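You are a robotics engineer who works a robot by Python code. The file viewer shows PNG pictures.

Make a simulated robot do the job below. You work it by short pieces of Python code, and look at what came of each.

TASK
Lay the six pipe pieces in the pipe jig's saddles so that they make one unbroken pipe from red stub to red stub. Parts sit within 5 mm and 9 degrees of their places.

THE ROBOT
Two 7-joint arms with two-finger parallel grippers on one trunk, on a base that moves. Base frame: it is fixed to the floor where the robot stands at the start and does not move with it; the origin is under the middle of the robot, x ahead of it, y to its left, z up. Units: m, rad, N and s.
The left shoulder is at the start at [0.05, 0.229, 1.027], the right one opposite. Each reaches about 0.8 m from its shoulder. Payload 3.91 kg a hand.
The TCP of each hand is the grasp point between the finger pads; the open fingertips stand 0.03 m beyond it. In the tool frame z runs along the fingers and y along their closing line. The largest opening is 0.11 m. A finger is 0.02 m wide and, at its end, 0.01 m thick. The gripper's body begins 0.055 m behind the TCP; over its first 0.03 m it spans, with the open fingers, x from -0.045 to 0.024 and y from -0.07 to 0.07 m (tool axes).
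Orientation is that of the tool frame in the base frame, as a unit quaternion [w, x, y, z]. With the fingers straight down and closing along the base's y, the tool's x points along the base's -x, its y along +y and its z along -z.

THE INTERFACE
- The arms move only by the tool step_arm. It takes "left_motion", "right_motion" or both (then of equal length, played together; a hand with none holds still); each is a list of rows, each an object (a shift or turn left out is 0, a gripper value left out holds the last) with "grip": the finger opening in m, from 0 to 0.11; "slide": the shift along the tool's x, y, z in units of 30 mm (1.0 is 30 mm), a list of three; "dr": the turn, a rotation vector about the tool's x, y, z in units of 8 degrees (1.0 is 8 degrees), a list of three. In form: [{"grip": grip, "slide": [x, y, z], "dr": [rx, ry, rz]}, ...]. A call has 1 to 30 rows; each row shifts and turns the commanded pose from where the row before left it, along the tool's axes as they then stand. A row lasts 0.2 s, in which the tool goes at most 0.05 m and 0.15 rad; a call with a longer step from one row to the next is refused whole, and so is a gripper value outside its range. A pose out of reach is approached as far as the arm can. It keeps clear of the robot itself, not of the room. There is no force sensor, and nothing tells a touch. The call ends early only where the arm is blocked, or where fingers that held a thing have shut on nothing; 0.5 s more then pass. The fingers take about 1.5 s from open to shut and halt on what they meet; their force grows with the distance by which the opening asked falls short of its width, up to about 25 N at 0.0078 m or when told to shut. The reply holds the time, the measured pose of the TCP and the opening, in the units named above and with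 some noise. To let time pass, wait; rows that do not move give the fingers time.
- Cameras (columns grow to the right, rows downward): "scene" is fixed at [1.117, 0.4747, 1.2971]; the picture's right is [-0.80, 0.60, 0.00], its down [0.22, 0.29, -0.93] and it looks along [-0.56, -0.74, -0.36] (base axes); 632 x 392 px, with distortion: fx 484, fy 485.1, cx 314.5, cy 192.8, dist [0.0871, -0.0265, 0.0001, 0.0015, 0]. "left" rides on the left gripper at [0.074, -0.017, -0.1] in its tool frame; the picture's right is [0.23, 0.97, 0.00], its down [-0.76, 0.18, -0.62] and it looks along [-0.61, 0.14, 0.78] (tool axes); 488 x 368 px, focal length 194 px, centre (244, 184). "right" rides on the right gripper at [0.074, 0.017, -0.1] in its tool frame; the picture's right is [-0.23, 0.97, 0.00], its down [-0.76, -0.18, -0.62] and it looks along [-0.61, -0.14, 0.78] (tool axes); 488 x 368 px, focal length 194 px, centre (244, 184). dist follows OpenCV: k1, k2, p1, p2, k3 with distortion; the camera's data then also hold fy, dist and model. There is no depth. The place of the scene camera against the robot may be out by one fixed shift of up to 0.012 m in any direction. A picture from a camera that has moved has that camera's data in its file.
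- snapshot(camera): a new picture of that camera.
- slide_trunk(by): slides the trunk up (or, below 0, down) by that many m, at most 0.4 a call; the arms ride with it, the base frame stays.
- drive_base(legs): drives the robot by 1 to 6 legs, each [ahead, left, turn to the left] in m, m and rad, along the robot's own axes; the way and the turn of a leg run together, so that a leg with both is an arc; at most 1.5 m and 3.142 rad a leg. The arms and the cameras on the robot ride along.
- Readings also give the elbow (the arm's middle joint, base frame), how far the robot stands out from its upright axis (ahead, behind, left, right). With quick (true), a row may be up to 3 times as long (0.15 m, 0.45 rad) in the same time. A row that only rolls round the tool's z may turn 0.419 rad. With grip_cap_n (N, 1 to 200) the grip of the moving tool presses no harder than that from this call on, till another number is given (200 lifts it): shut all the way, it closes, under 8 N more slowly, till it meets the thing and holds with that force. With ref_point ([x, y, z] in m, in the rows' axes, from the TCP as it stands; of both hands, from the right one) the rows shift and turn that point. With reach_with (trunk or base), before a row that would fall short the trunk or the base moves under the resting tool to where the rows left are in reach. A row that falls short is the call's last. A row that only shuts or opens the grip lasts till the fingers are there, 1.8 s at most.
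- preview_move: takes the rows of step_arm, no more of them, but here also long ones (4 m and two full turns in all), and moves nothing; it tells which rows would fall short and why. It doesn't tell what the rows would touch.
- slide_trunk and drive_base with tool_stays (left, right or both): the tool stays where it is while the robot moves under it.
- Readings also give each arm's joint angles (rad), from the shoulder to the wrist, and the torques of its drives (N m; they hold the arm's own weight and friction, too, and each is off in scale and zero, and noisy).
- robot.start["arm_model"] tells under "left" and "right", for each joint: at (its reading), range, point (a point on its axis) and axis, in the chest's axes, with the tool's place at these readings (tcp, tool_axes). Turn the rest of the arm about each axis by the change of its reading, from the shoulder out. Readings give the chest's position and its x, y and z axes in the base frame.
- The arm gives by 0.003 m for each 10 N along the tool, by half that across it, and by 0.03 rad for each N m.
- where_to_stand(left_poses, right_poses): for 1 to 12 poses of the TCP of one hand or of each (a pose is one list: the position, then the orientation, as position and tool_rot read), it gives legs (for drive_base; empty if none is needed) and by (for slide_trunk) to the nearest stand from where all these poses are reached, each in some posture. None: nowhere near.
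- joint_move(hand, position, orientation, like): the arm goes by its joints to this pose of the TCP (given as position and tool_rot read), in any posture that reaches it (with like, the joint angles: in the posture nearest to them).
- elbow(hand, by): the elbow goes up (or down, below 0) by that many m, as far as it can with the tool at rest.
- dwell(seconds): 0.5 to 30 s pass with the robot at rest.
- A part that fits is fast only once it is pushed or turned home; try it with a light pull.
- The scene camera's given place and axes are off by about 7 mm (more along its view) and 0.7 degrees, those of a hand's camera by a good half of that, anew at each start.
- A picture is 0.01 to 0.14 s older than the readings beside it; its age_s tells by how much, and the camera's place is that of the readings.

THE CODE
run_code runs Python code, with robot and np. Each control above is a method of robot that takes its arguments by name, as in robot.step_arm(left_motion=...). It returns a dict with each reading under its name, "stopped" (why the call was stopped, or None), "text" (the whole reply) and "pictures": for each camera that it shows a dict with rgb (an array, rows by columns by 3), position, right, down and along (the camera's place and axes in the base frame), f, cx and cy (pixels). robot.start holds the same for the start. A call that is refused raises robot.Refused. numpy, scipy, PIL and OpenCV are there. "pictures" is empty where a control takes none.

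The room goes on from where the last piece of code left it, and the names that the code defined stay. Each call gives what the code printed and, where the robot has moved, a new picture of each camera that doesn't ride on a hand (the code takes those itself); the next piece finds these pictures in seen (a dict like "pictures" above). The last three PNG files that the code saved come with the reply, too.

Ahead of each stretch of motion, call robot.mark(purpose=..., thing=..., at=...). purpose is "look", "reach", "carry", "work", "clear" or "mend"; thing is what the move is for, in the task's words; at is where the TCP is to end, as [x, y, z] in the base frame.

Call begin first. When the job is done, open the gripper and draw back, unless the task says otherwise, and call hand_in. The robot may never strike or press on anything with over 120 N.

Request:
begin()

```text
The code runs in /workdir/runs/start0.
t: 0.0
left_position: [0.4065, 0.088, 1.2105]
left_tool_rot: [-0.001, -0.002, 1.0, 0.001]
left_opening: 0.11
left_joint angles: [2.461, 0.288, -1.721, 1.138, -0.81, 2.011, -2.18]
left_joint torques: [10.14, 1.2, 4.02, -2.31, 0.07, -0.05, 0.02]
left_elbow: [0.2429, 0.2973, 1.2602]
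right_position: [0.3813, -0.2929, 1.1721]
right_tool_rot: [0.0, 0.0, 1.0, 0.0]
right_opening: 0.1099
right_joint angles: [-0.264, 2.438, 0.75, 1.489, -0.726, 1.869, -2.632]
right_joint torques: [7.58, 5.44, 3.98, -4.03, 0.04, 0.03, 0.07]
right_elbow: [0.1273, -0.4161, 1.2613]
trunk travel left (down, up): [-0.247, 0.256]
robot x, y, heading: [-0.0011, -0.0036, 0.005]
stands out: [0.455, 0.295, 0.366, 0.493]
chest position: [-0.0005, -0.0001, 1.027]
chest axes: [[1.0, 0.0, 0.0], [0.0, 1.0, 0.0], [0.0, 0.0, 1.0]]
at 0 s; pictures: scene
```

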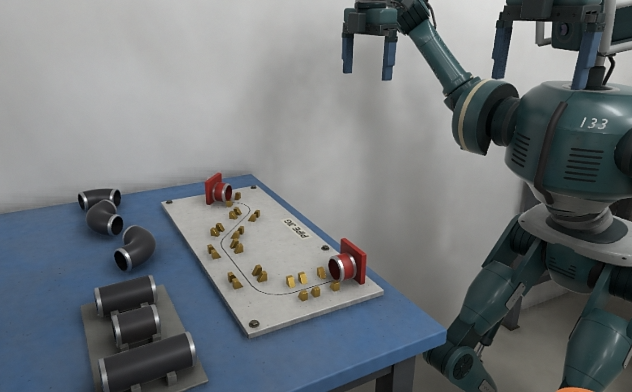

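```python
import cv2, os
from PIL import Image
print(robot.start.keys())
print(robot.start['arm_model'])
P={}
for c in ['scene','left','right']:
    r=robot.snapshot(camera=c)
    p=r['pictures'][c]; P[c]=p
    print(c,{k:v for k,v in p.items() if k!='rgb'})
    im=Image.fromarray(p['rgb']); im.resize((im.width*3,im.height*3),Image.LANCZOS).save(f'{c}0.png')
```

```text
dict_keys(['stopped', 'text', 't', 'left_position', 'left_tool_rot', 'left_opening', 'left_joint angles', 'left_joint torques', 'left_elbow', 'right_position', 'right_tool_rot', 'right_opening', 'right_joint angles', 'right_joint torques', 'right_elbow', 'trunk travel left (down, up)', 'robot x, y, heading', 'stands out', 'chest position', 'chest axes', 'pictures', 'arm_model'])
{'left': {'at': [2.46057, 0.2885, -1.7202, 1.13778, -0.81018, 2.00992, -2.17992], 'range': [[-1.15192, 2.96706], [-0.40143, 2.56563], [-2.56563, 2.56563], [0.03491, 2.51327], [-2.86234, 2.86234], [-2.00713, 2.00713], [-3.00197, 3.00197]], 'point': [[0.05, 0.1646, 0.0], [0.05, 0.229, 0.0], [0.1061, 0.2555, 0.0693], [0.2429, 0.2982, 0.2334], [0.3013, 0.2402, 0.2868], [0.4071, 0.089, 0.3737], [0.4072, 0.089, 0.3187]], 'axis': [[0.0, -1.0, 0.0], [-0.777, 0.0, 0.6295], [-0.6035, -0.2845, -0.7449], [0.7417, 0.1427, -0.6554], [-0.519, 0.7411, -0.426], [0.8191, 0.5736, 0.0], [-0.0005, 0.0008, 1.0]], 'slides': [False, False, False, False, False, False, False], 'tcp': [0.4072, 0.0889, 0.1837], 'tool_axes': [[-1.0, -0.0018, -0.0005], [-0.0018, 1.0, -0.0008], [0.0005, -0.0008, -1.0]]}, 'right': {'at': [-0.26372, 2.43875, 0.75067, 1.48859, -0.72588, 1.8696, -2.63231], 'range': [[-1.15192, 2.96706], [-0.40143, 2.56563], [-2.56563, 2.56563], [0.03491, 2.51327], [-2.86234, 2.86234], [-2.00713, 2.00713], [-3.00197, 3.00197]], 'point': [[0.05, -0.1646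, 0.0], [0.05, -0.229, 0.0], [0.0685, -0.2891, 0.0685], [0.1281, -0.419, 0.2331], [0.2108, -0.388, 0.2757], [0.381, -0.293, 0.3358], [0.381, -0.293, 0.2808]], 'axis': [[0.0, -1.0, 0.0], [-0.9654, 0.0, 0.2606], [0.1989, -0.6464, 0.7366], [-0.5354, 0.5579, 0.6341], [0.8344, 0.4657, 0.2948], [-0.4873, 0.8733, -0.0002], [0.0005, 0.0, -1.0]], 'slides': [False, False, False, False, False, False, False], 'tcp': [0.3811, -0.293, 0.1458], 'tool_axes': [[-1.0, 0.0003, -0.0005], [0.0003, 1.0, 0.0], [0.0005, 0.0, -1.0]]}}
scene {'position': array([1.117 , 0.4747, 1.2971]), 'right': array([-0.7987,  0.6017,  0.    ]), 'down': array([ 0.2194,  0.2913, -0.9311]), 'along': array([-0.5603, -0.7437, -0.3647]), 'f': 484.0, 'cx': 314.5, 'cy': 192.8, 'fy': 485.1, 'dist': array([ 0.0871, -0.0265,  0.0001,  0.0015,  0.    ]), 'model': 'radial', 'age_s': 0.092}
left {'position': array([0.3337, 0.0733, 1.3103]), 'right': array([-2.308e-01,  9.730e-01, -9.000e-04]), 'down': array([0.7603, 0.1809, 0.6239]), 'along': array([ 0.6072,  0.1434, -0.7815]), 'f': 194.4, 'cx': 244.0, 'cy': 184.0, 'age_s': 0.04}
right {'position': array([ 0.3085, -0.2761,  1.2734]), 'right': array([2.266e-01, 9.740e-01, 2.000e-04]), 'down': array([ 0.7608, -0.1772,  0.6243]), 'along': array([ 0.6081, -0.1413, -0.7812]), 'f': 194.4, 'cx': 244.0, 'cy': 184.0, 'age_s': 0.047}
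at 0 s; pictures: scene0.png, left0.png, right0.png
```

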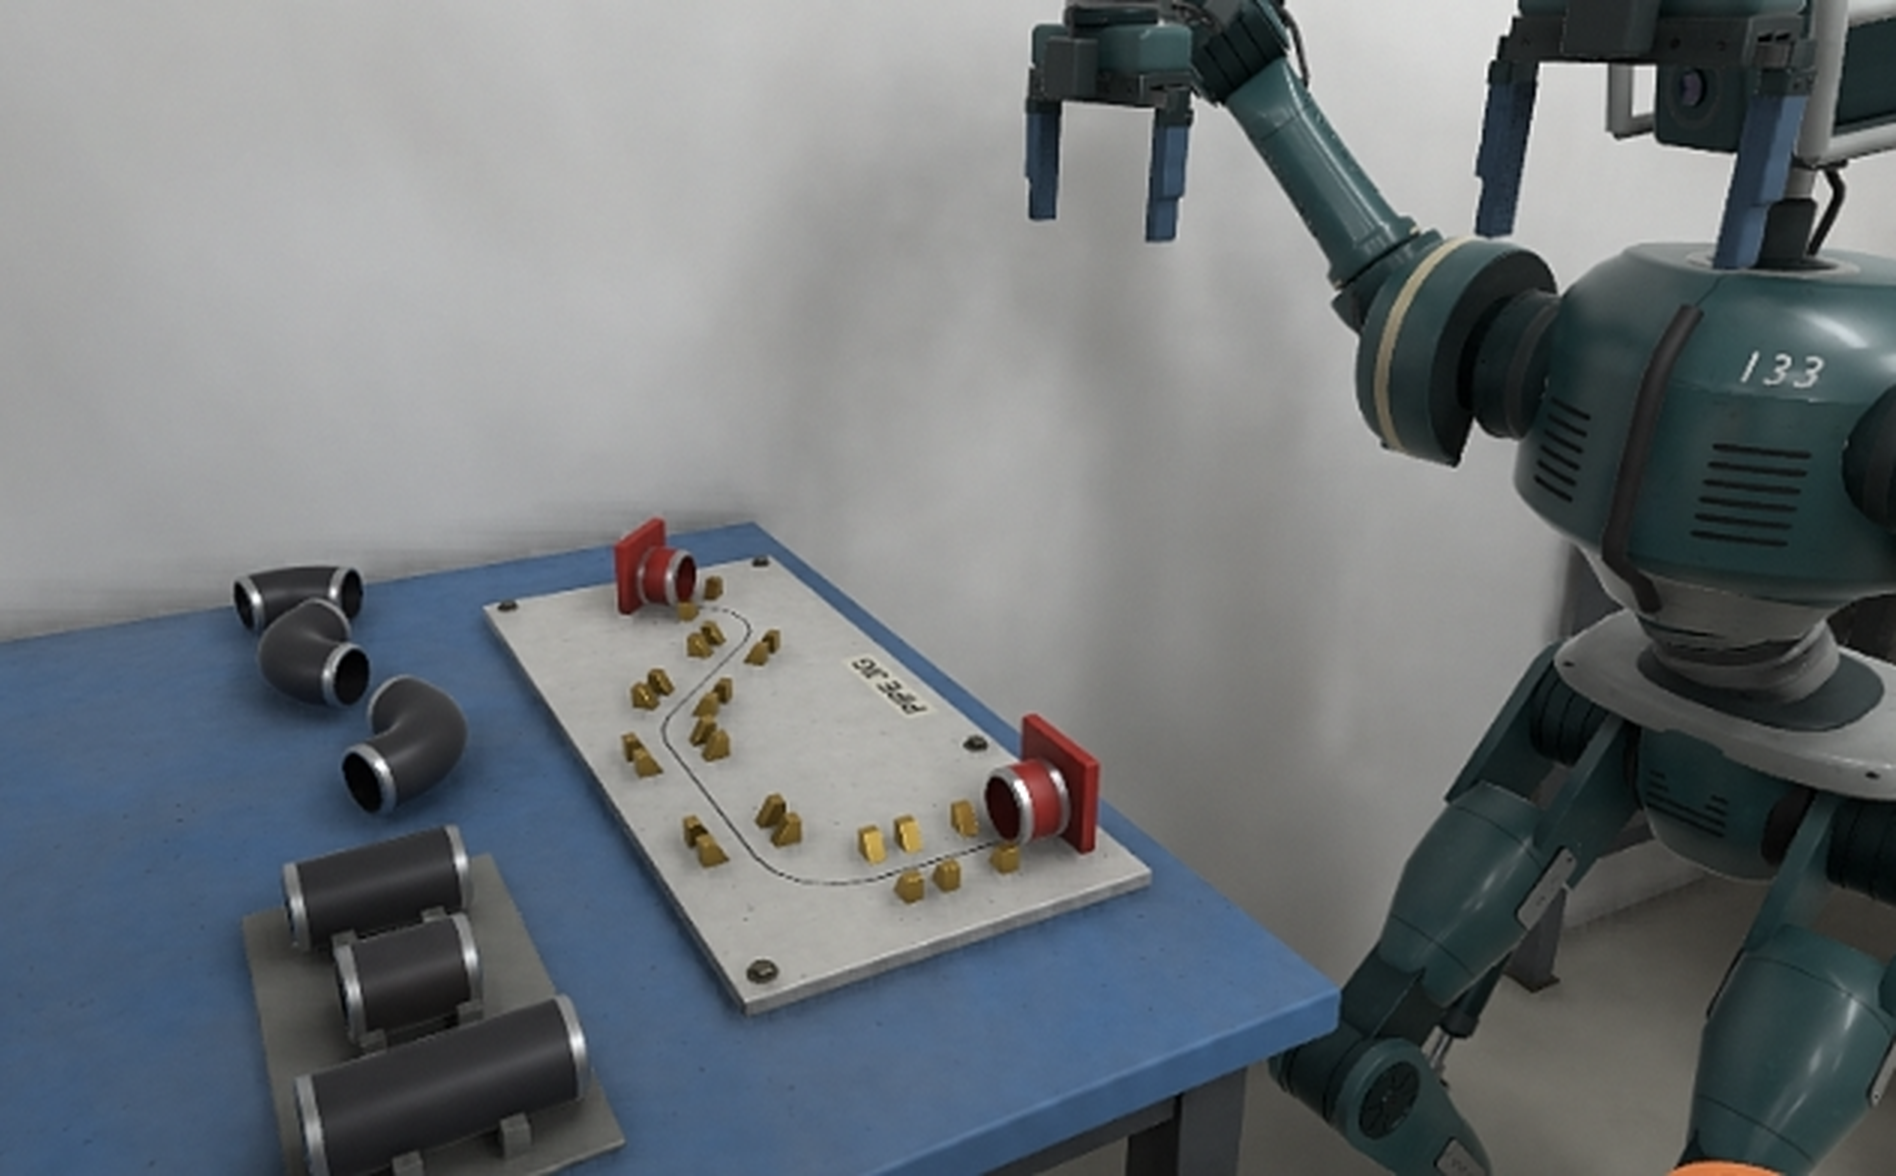

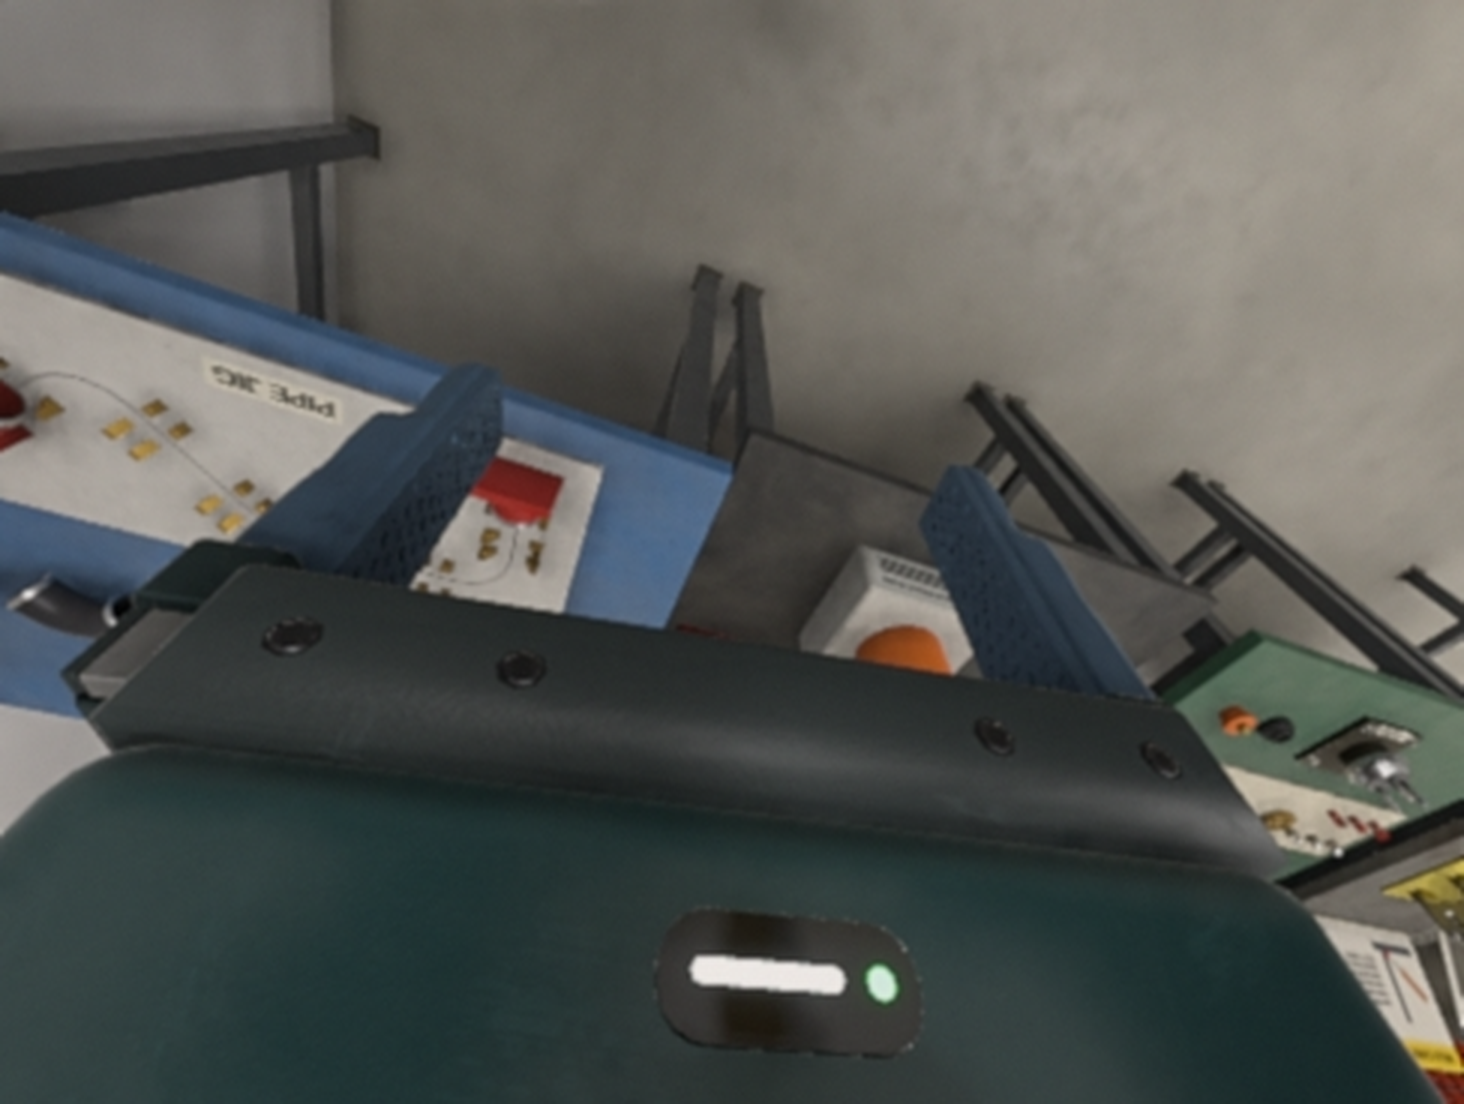

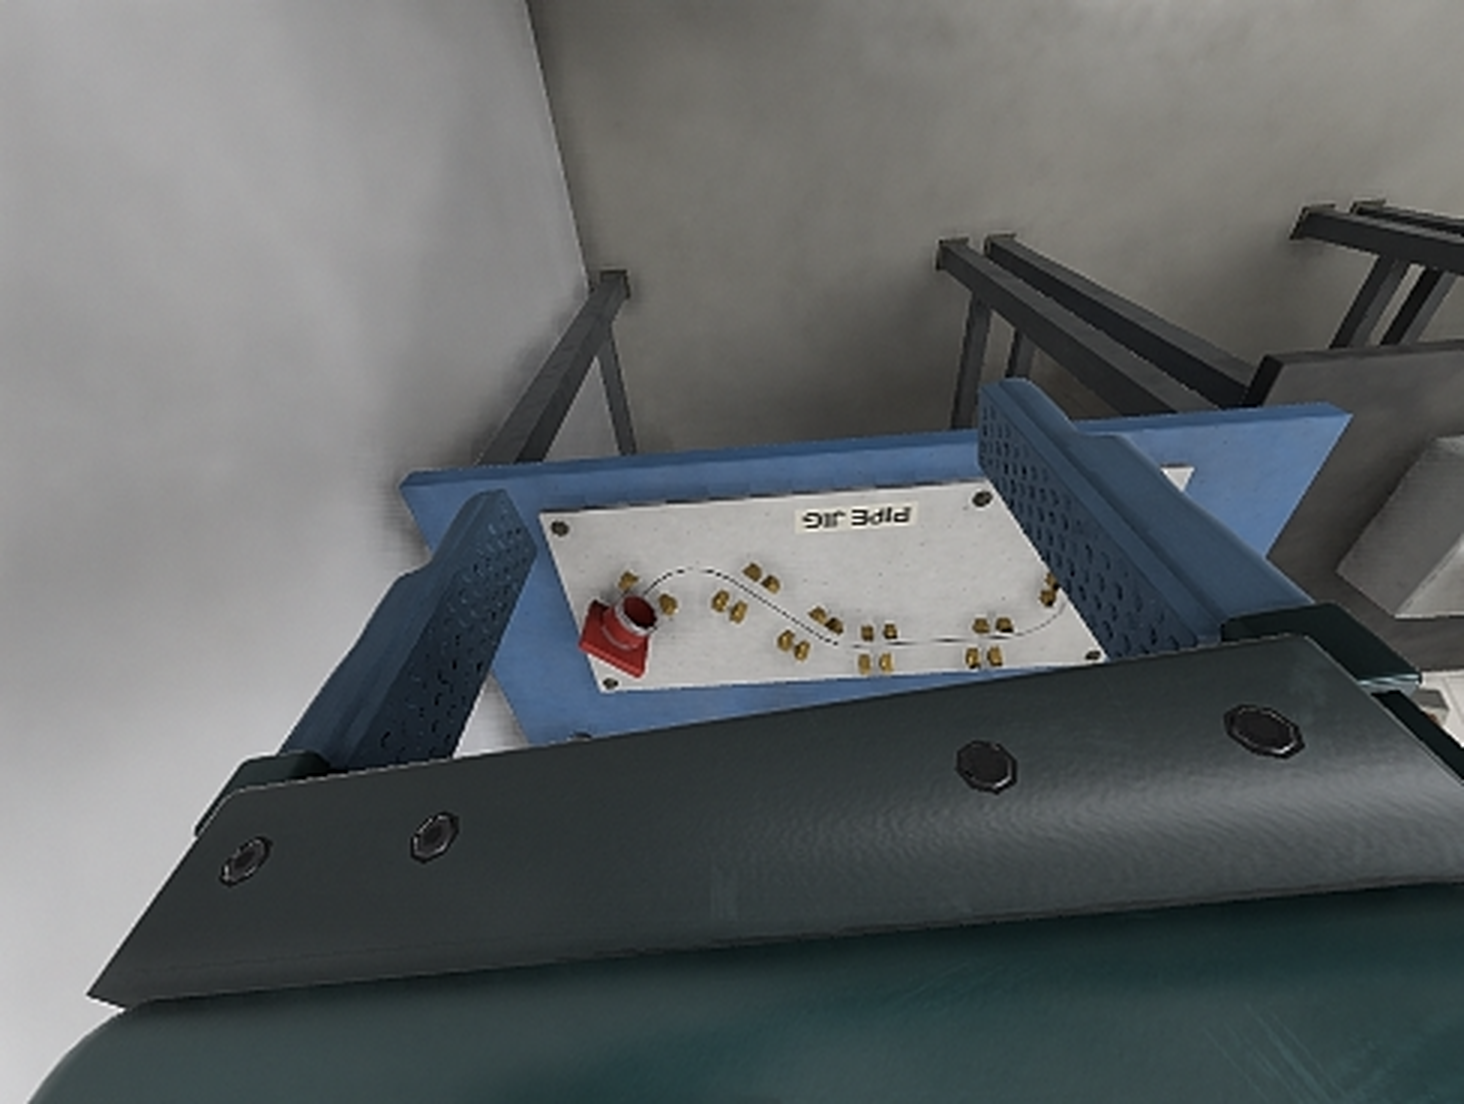

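```python
from scipy.spatial.transform import Rotation as Rot
from scipy.optimize import least_squares
def snap(c,n=6):
    ps=[robot.snapshot(camera=c)['pictures'][c] for _ in range(n)]
    p=dict(ps[0]); p['rgb']=np.mean([q['rgb'].astype(float) for q in ps],0)
    for k in ['position','right','down','along']:
        p[k]=np.mean([q[k] for q in ps],0)
    return p
def camR(p):
    M=np.array([p['right'],p['down'],p['along']]); u,s,vt=np.linalg.svd(M); return u@vt
def proj(p,X):
    X=np.atleast_2d(np.array(X,float)); c=(X-p['position'])@camR(p).T
    x=c[:,0]/c[:,2]; y=c[:,1]/c[:,2]
    if 'dist' in p:
        k1,k2,p1,p2,k3=p['dist']; r2=x*x+y*y; rad=1+k1*r2+k2*r2*r2+k3*r2**3
        x,y=x*rad+2*p1*x*y+p2*(r2+2*x*x), y*rad+p1*(r2+2*y*y)+2*p2*x*y
    return np.stack([p['f']*x+p['cx'],p.get('fy',p['f'])*y+p['cy']],1)
def ray(p,uv):
    uv=np.atleast_2d(np.array(uv,float))
    K=np.array([[p['f'],0,p['cx']],[0,p.get('fy',p['f']),p['cy']],[0,0,1]])
    n=cv2.undistortPoints(uv.reshape(-1,1,2),K,np.array(p.get('dist',np.zeros(5)),float)).reshape(-1,2)
    d=np.c_[n,np.ones(len(n))]@camR(p)
    return d/np.linalg.norm(d,axis=1)[:,None]
def onz(p,uv,z):
    d=ray(p,uv); t=(z-p['position'][2])/d[:,2]; return p['position']+d*t[:,None]
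def tri(obs):
    A=np.zeros((3,3));b=np.zeros(3)
    for p,uv in obs:
        d=ray(p,uv)[0]; M=np.eye(3)-np.outer(d,d); A+=M; b+=M@p['position']
    X=np.linalg.solve(A,b)
    return X,[np.round(proj(p,X)[0]-uv,1) for p,uv in obs]
def crop(p,box,s,name,pts=None,lines=None,grid=10,gain=1.0,gamma=1.0):
    x0,y0,x1,y1=box
    a=p['rgb'][y0:y1,x0:x1].astype(np.float32)
    a=255*(np.clip(a*gain,0,255)/255)**gamma
    im=np.clip(cv2.resize(a,None,fx=s,fy=s,interpolation=cv2.INTER_CUBIC),0,255).astype(np.uint8).copy()
    T=lambda q:((np.array(q)-[x0,y0]+0.5)*s-0.5)
    if grid:
        for u in range((x0//grid+1)*grid,x1,grid):
            X=int(round(T([u,0])[0])); cv2.line(im,(X,0),(X,8),(255,255,0),1); cv2.putText(im,str(u),(X-12,20),0,0.4,(255,255,0),1)
            for v in range((y0//grid+1)*grid,y1,grid):
                Y=int(round(T([u,v])[1])); cv2.circle(im,(X,Y),1,(0,255,255),-1)
        for v in range((y0//grid+1)*grid,y1,grid):
            Y=int(round(T([0,v])[1])); cv2.line(im,(0,Y),(8,Y),(255,255,0),1); cv2.putText(im,str(v),(10,Y+4),0,0.4,(255,255,0),1)
    if lines is not None:
        for L in lines:
            q=np.round(T(L)*16).astype(np.int32); cv2.polylines(im,[q],False,(0,255,0),1,cv2.LINE_AA,4)
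    if pts is not None:
        for q in pts:
            c=np.round(T(q)).astype(int); cv2.drawMarker(im,(int(c[0]),int(c[1])),(255,0,255),cv2.MARKER_CROSS,9,1)
    Image.fromarray(im).save(name)
S0=snap('scene',10); L0=snap('left',8); R0=snap('right',8)
crop(S0,(150,160,290,270),10,'a.png')
crop(S0,(200,225,400,345),8,'b.png')
crop(R0,(165,140,410,245),7,'c.png')
```

```text
at 0 s; pictures: a.png, b.png, c.png
```

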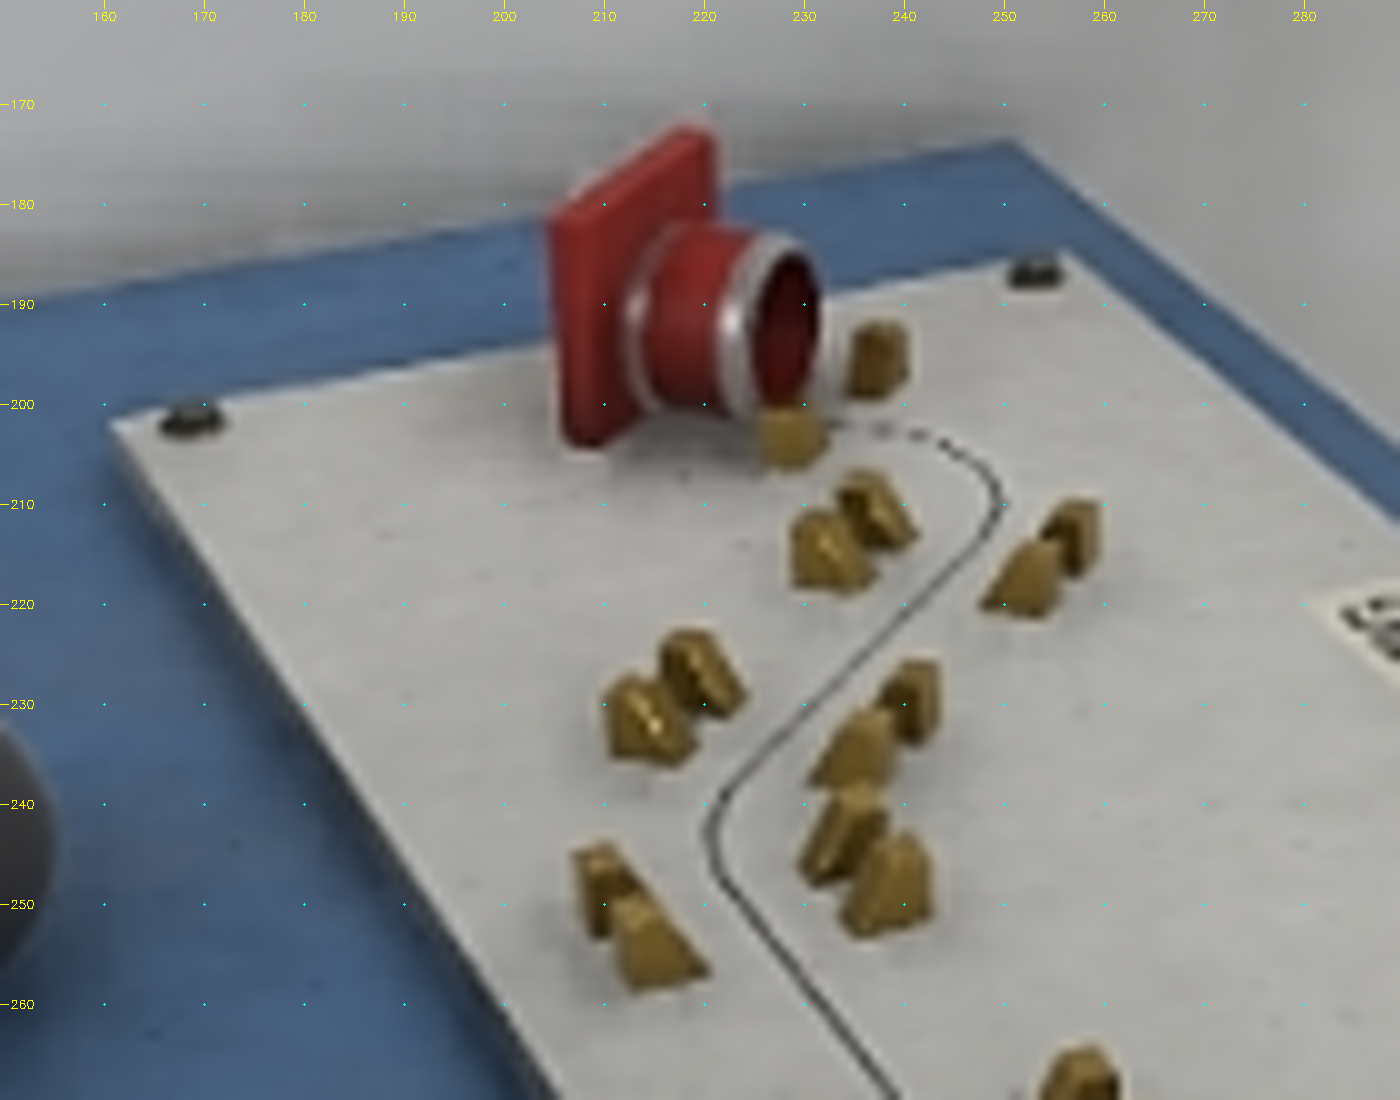

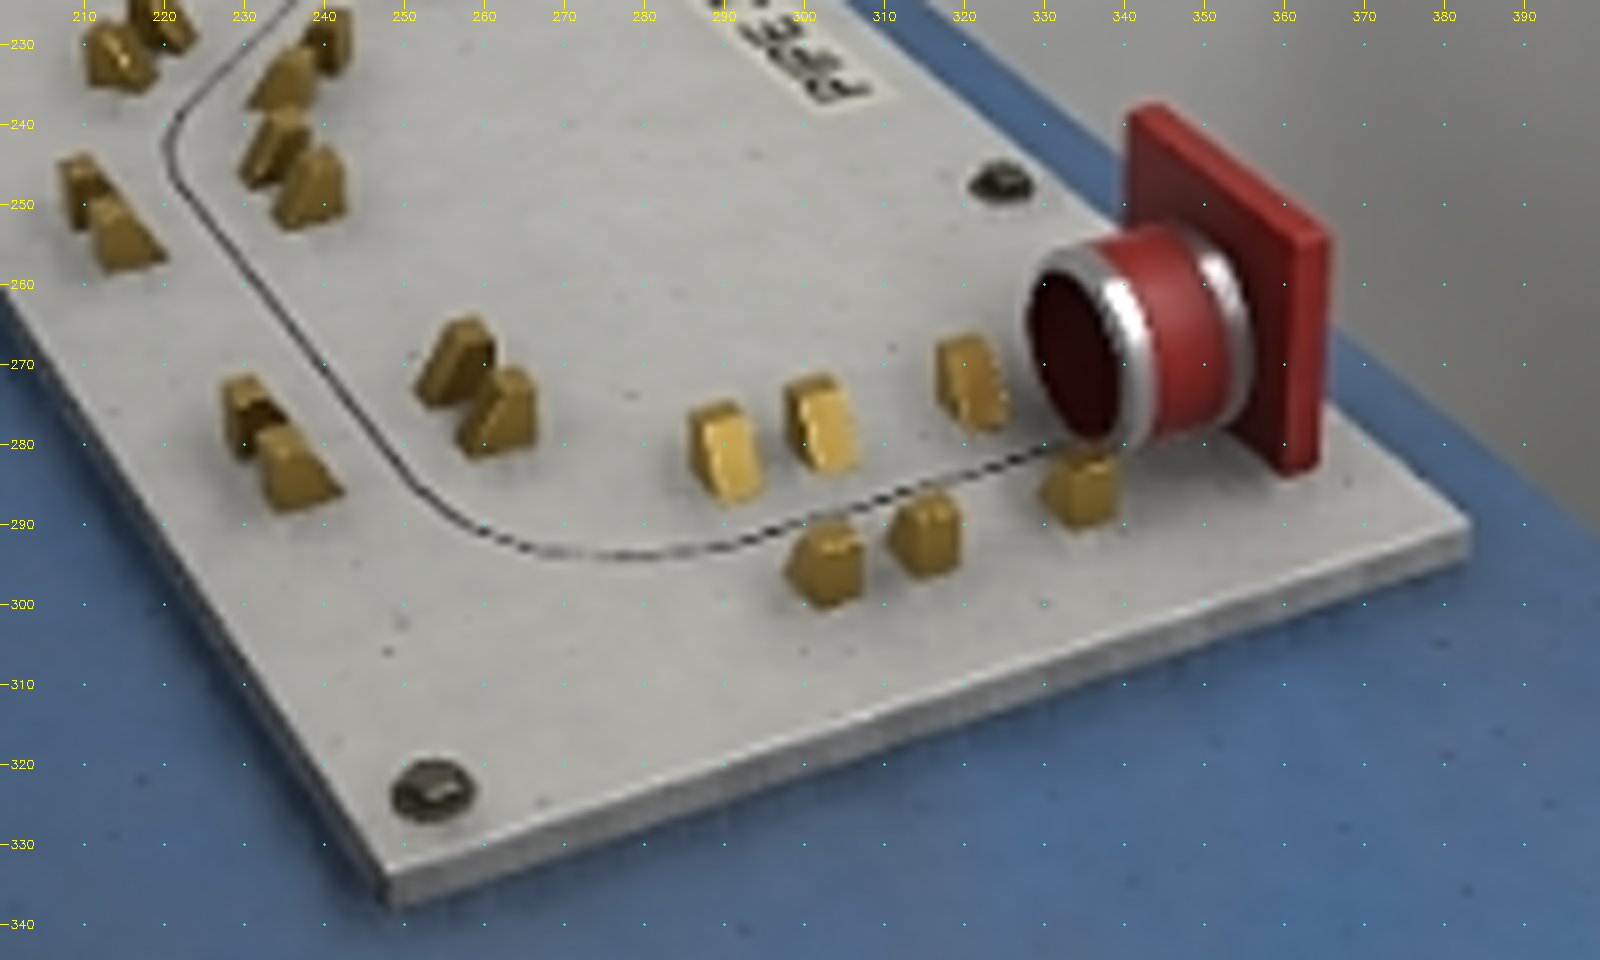

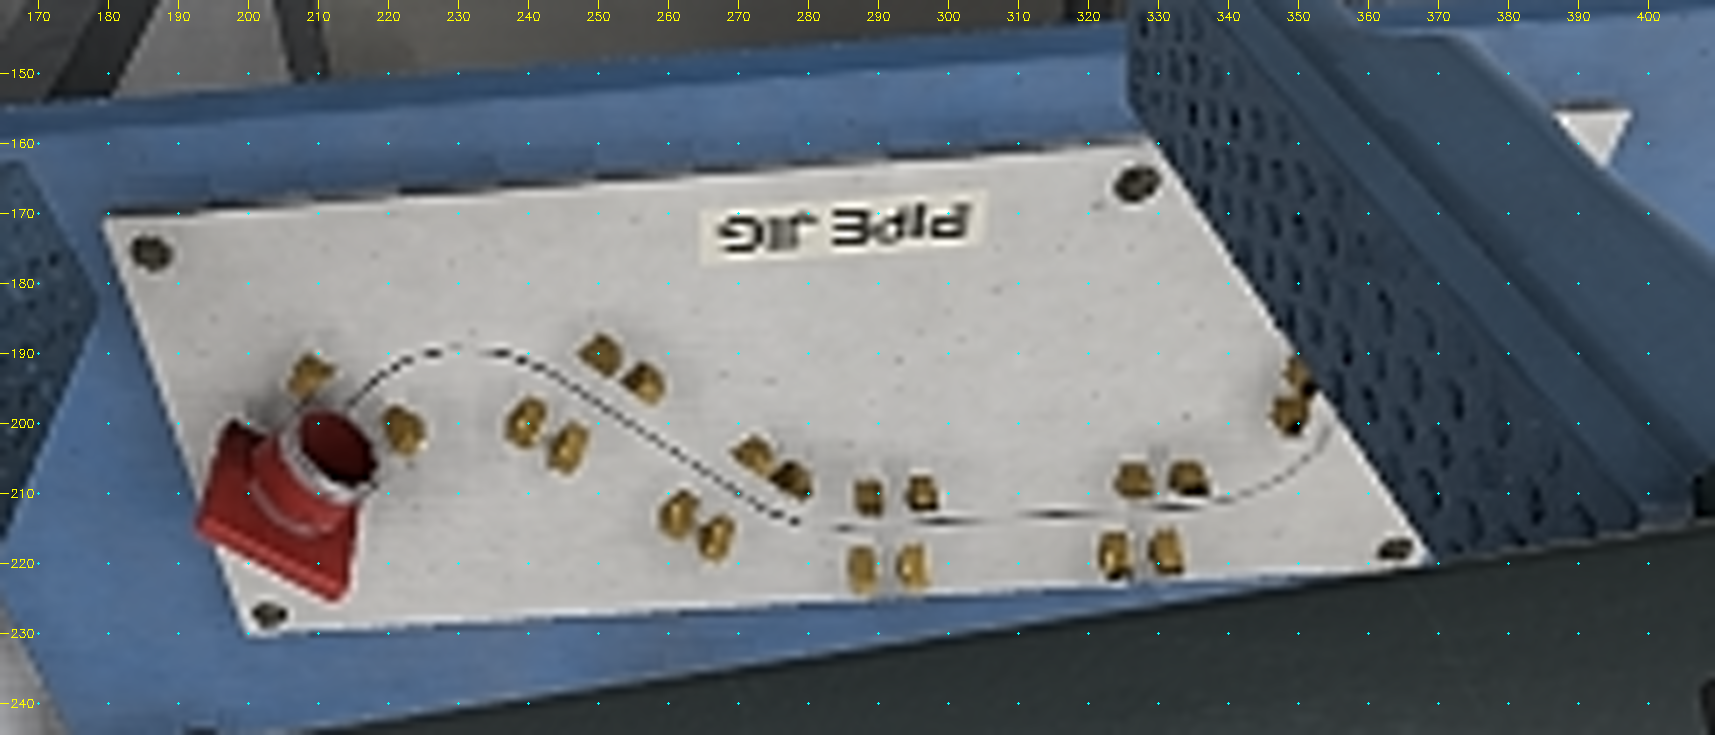

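```python
pairs={'c_far_near':((256.3,184.7),(179.3,170.6)),'c_far_far':((160.3,202),(199.7,230.2)),'c_left_near':((383.2,289.5),(397.7,155.2)),
'b1':((253,186.8),(186.1,175.6)),'b2':((168.7,201.4),(202.9,227.3)),'b3':((324.7,247.2),(326.9,165.9)),'b4':((253.6,323.2),(363.8,218))}
for k,(a,b) in pairs.items(): 
    X,e=tri([(S0,a),(R0,b)]); print(k,X.round(4),e)
crop(S0,(65,175,175,285),11,'a.png',gamma=0.7)
crop(S0,(70,265,220,392),9,'b.png',gamma=0.7)
crop(L0,(0,80,250,230),7,'c.png')
```

```text
c_far_near [ 0.5505 -0.5051  0.8723] [array([2.9, 2.4]), array([-1.7,  3.3])]
c_far_far [ 0.7824 -0.5381  0.874 ] [array([1.9, 2.2]), array([-0.8,  1.9])]
c_left_near [0.6243 0.0173 0.8729] [array([6.1, 0.5]), array([-3.8,  2.9])]
b1 [ 0.5672 -0.4931  0.8745] [array([2.8, 2.3]), array([-1.6,  3. ])]
b2 [ 0.7686 -0.5217  0.8768] [array([2.2, 2.5]), array([-0.9,  2.1])]
b3 [ 0.6169 -0.1437  0.8753] [array([4.6, 1.5]), array([-2.4,  3. ])]
b4 [ 0.8382 -0.026   0.8758] [array([4.8, 2.3]), array([-1.5,  2. ])]
at 0 s; pictures: a.png, b.png, c.png
```

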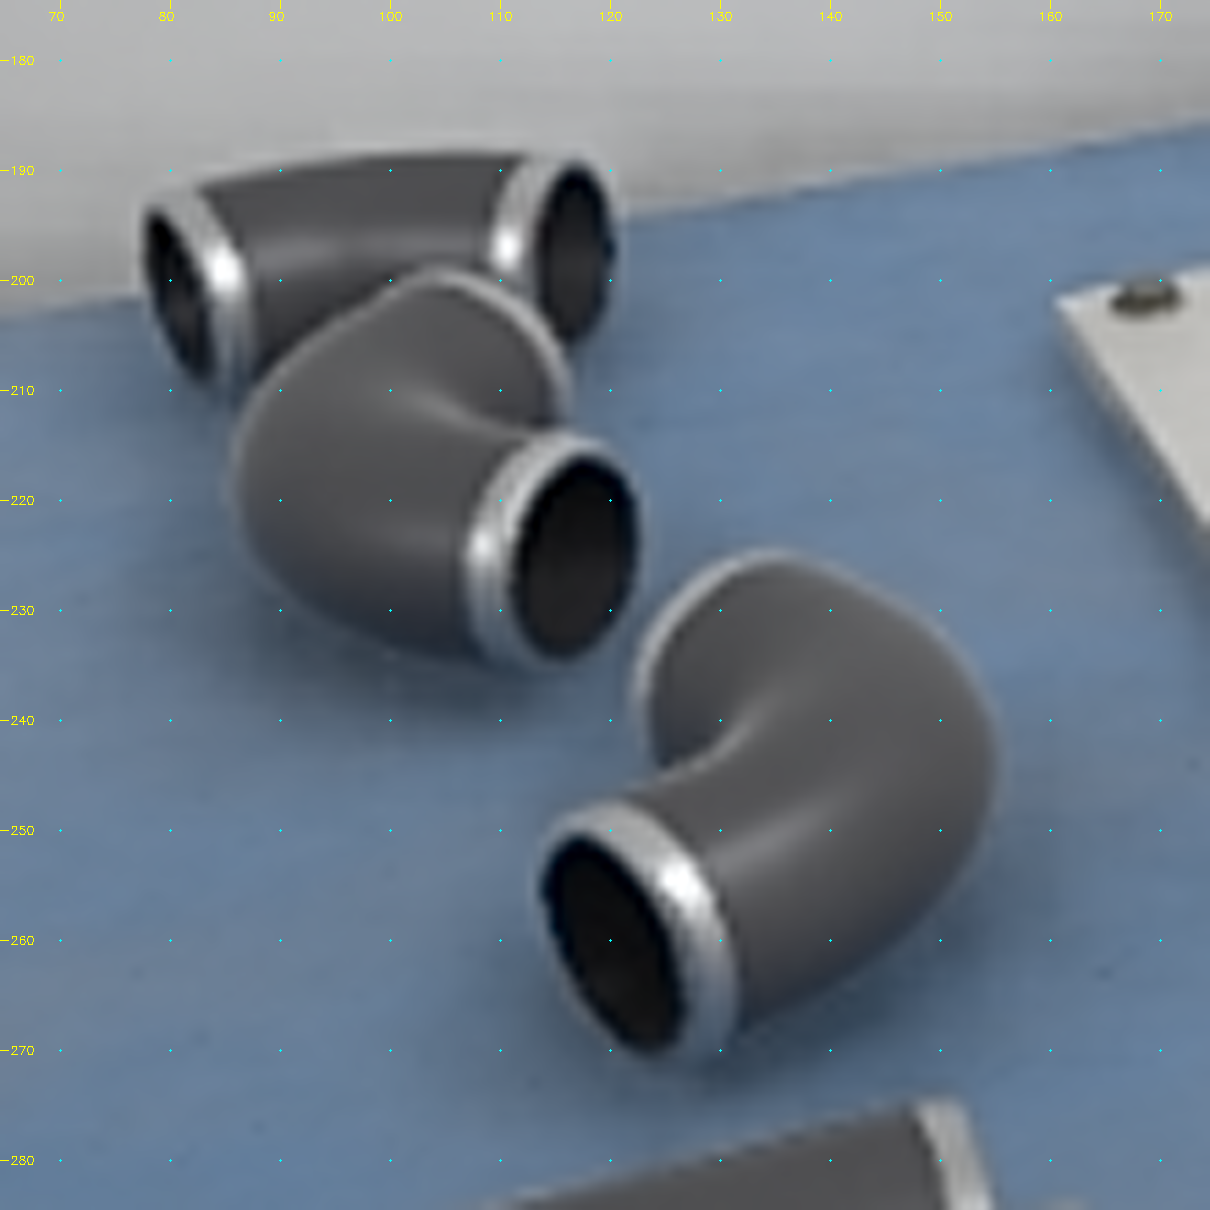

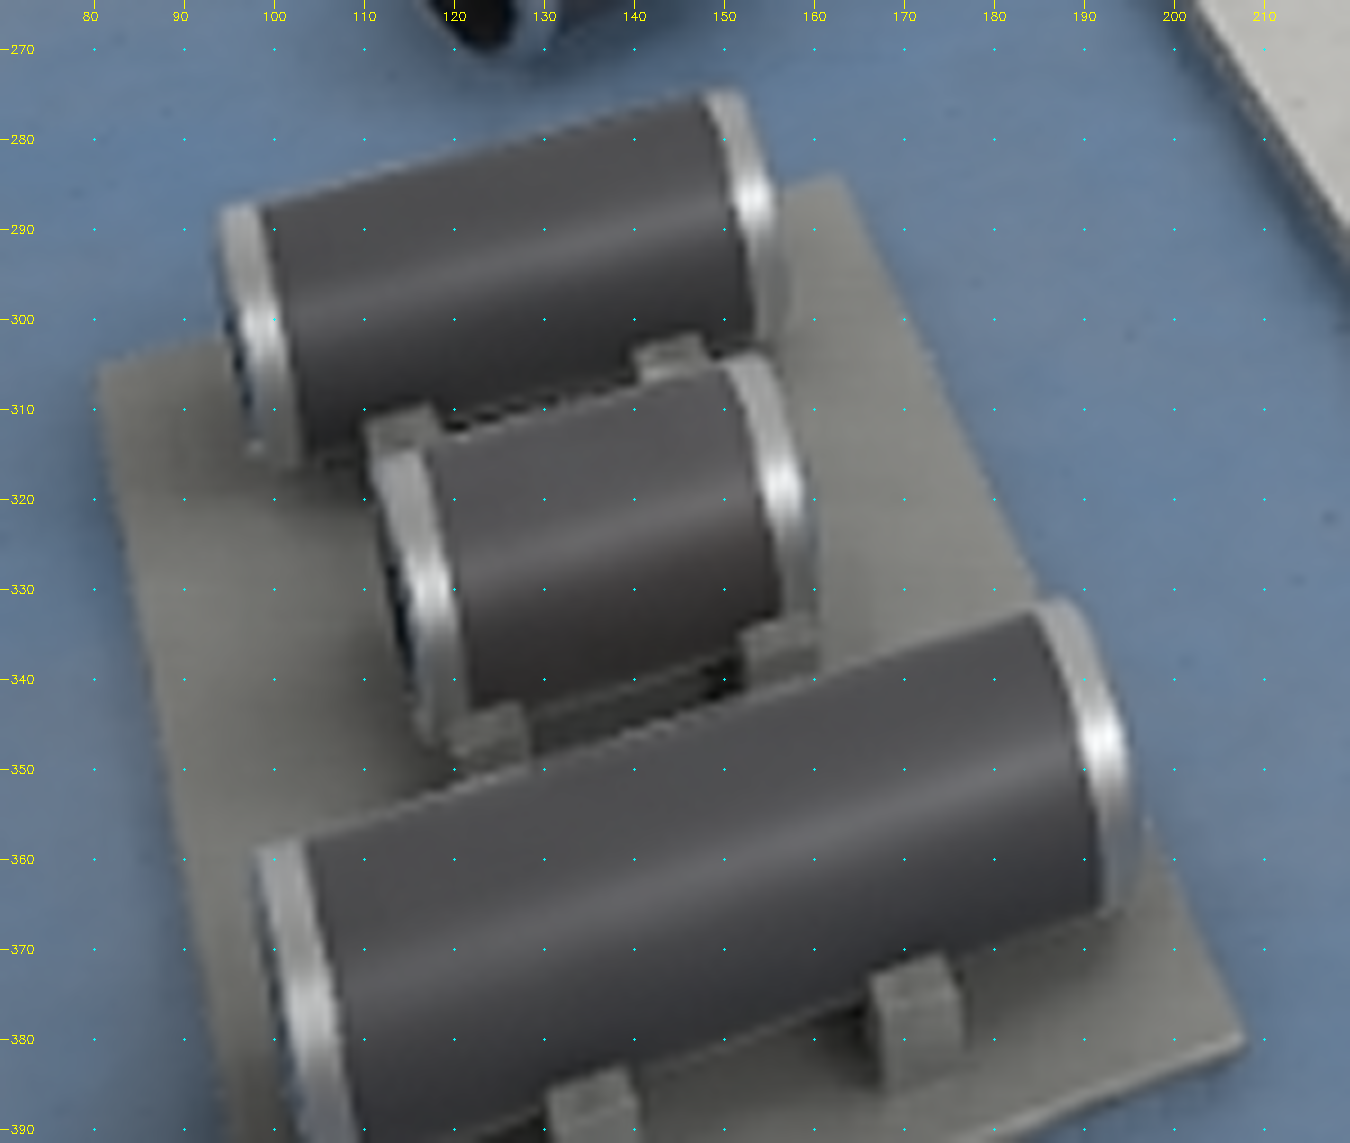

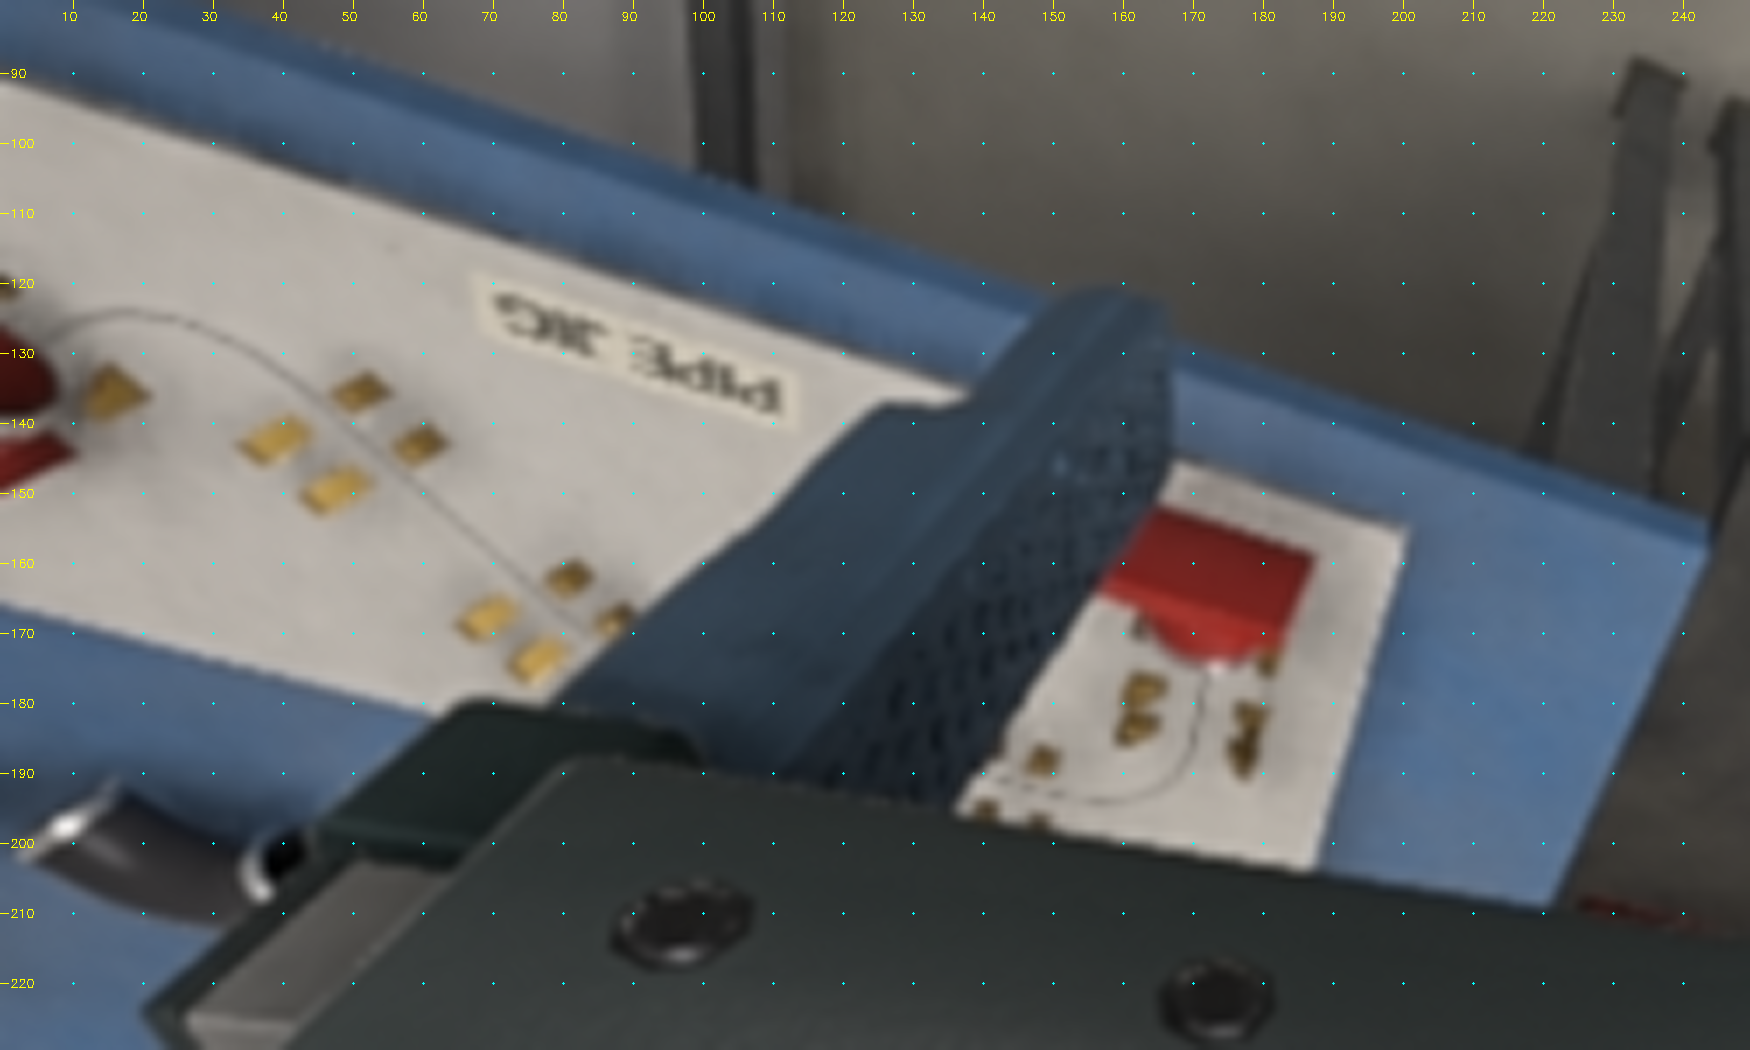

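```python
def ortho(p,z,xr,yr,res,name=None,pts=None,lines=None,step=0.05,gamma=1.0):
    xs=np.arange(xr[1],xr[0],-res); ys=np.arange(yr[1],yr[0],-res)
    X,Y=np.meshgrid(xs,ys,indexing='ij')
    W=np.c_[X.ravel(),Y.ravel(),np.full(X.size,z)]
    uv=proj(p,W); bad=((W-p['position'])@p['along'])<0.01; uv[bad]=-100
    uv=uv.reshape(X.shape+(2,)).astype(np.float32)
    im=np.clip(cv2.remap((255*(p['rgb']/255.)**gamma).astype(np.float32),uv[...,0],uv[...,1],cv2.INTER_CUBIC),0,255).astype(np.uint8).copy()
    T=lambda q:np.c_[(yr[1]-np.atleast_2d(q)[:,1])/res,(xr[1]-np.atleast_2d(q)[:,0])/res]
    for x in np.arange(np.ceil(xr[0]/step)*step,xr[1],step):
        r=int(round((xr[1]-x)/res)); cv2.putText(im,f'{x:.2f}',(2,r+4),0,0.4,(255,255,0),1)
        for y in np.arange(np.ceil(yr[0]/step)*step,yr[1],step):
            cv2.circle(im,(int(round((yr[1]-y)/res)),r),1,(0,255,255),-1)
    for y in np.arange(np.ceil(yr[0]/step)*step,yr[1],step):
        cv2.putText(im,f'{y:.2f}',(int(round((yr[1]-y)/res))-18,12),0,0.4,(255,255,0),1)
    if lines is not None:
        for L in lines: cv2.polylines(im,[np.round(T(np.array(L))*16).astype(np.int32)],False,(0,255,0),1,cv2.LINE_AA,4)
    if pts is not None:
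        for c in np.round(T(np.array(pts))).astype(int): cv2.drawMarker(im,(int(c[0]),int(c[1])),(255,0,255),cv2.MARKER_CROSS,9,1)
    if name: Image.fromarray(im).save(name)
    return im
ortho(S0,0.873,(0.45,1.15),(-0.7,0.25),0.0007,'a.png')
ortho(R0,0.873,(0.45,1.15),(-0.7,0.25),0.0007,'b.png')
ortho(R0,0.0,(-0.3,1.4),(-1.0,1.0),0.002,'c.png',step=0.2)
print('table corners',onz(S0,[(251,173.5),(446.5,330)],0.863), onz(R0,[(133.5,163),(451,138.5)],0.863), onz(L0,[(243.5,158)],0.863))
print('legs',onz(R0,[(202,91),(318,81),(333,80),(438,70)],0), onz(L0,[(236,90),(250,96),(123,43)],0))
print('wall',onz(R0,[(176,0),(197,100)],0))
```

```text
table corners [[ 0.5019154  -0.63029037  0.863     ]
 [ 0.62085084  0.12676137  0.863     ]] [[ 0.50050952 -0.60286936  0.863     ]
 [ 0.60569214  0.13882027  0.863     ]] [[0.59543286 0.13362815 0.863     ]]
legs [[ 0.5386331  -0.59091706  0.        ]
 [ 0.64206226  0.09418911  0.        ]
 [ 0.65660644  0.17999351  0.        ]
 [ 0.73933455  0.76140469  0.        ]] [[ 0.63501307  0.09245976  0.        ]
 [ 0.64887594  0.18597772  0.        ]
 [ 0.54555381 -0.55713486  0.        ]]
wall [[ 0.13097343 -0.56778516  0.        ]
 [ 0.58057558 -0.63986296  0.        ]]
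at 0 s; pictures: a.png, b.png, c.png
```

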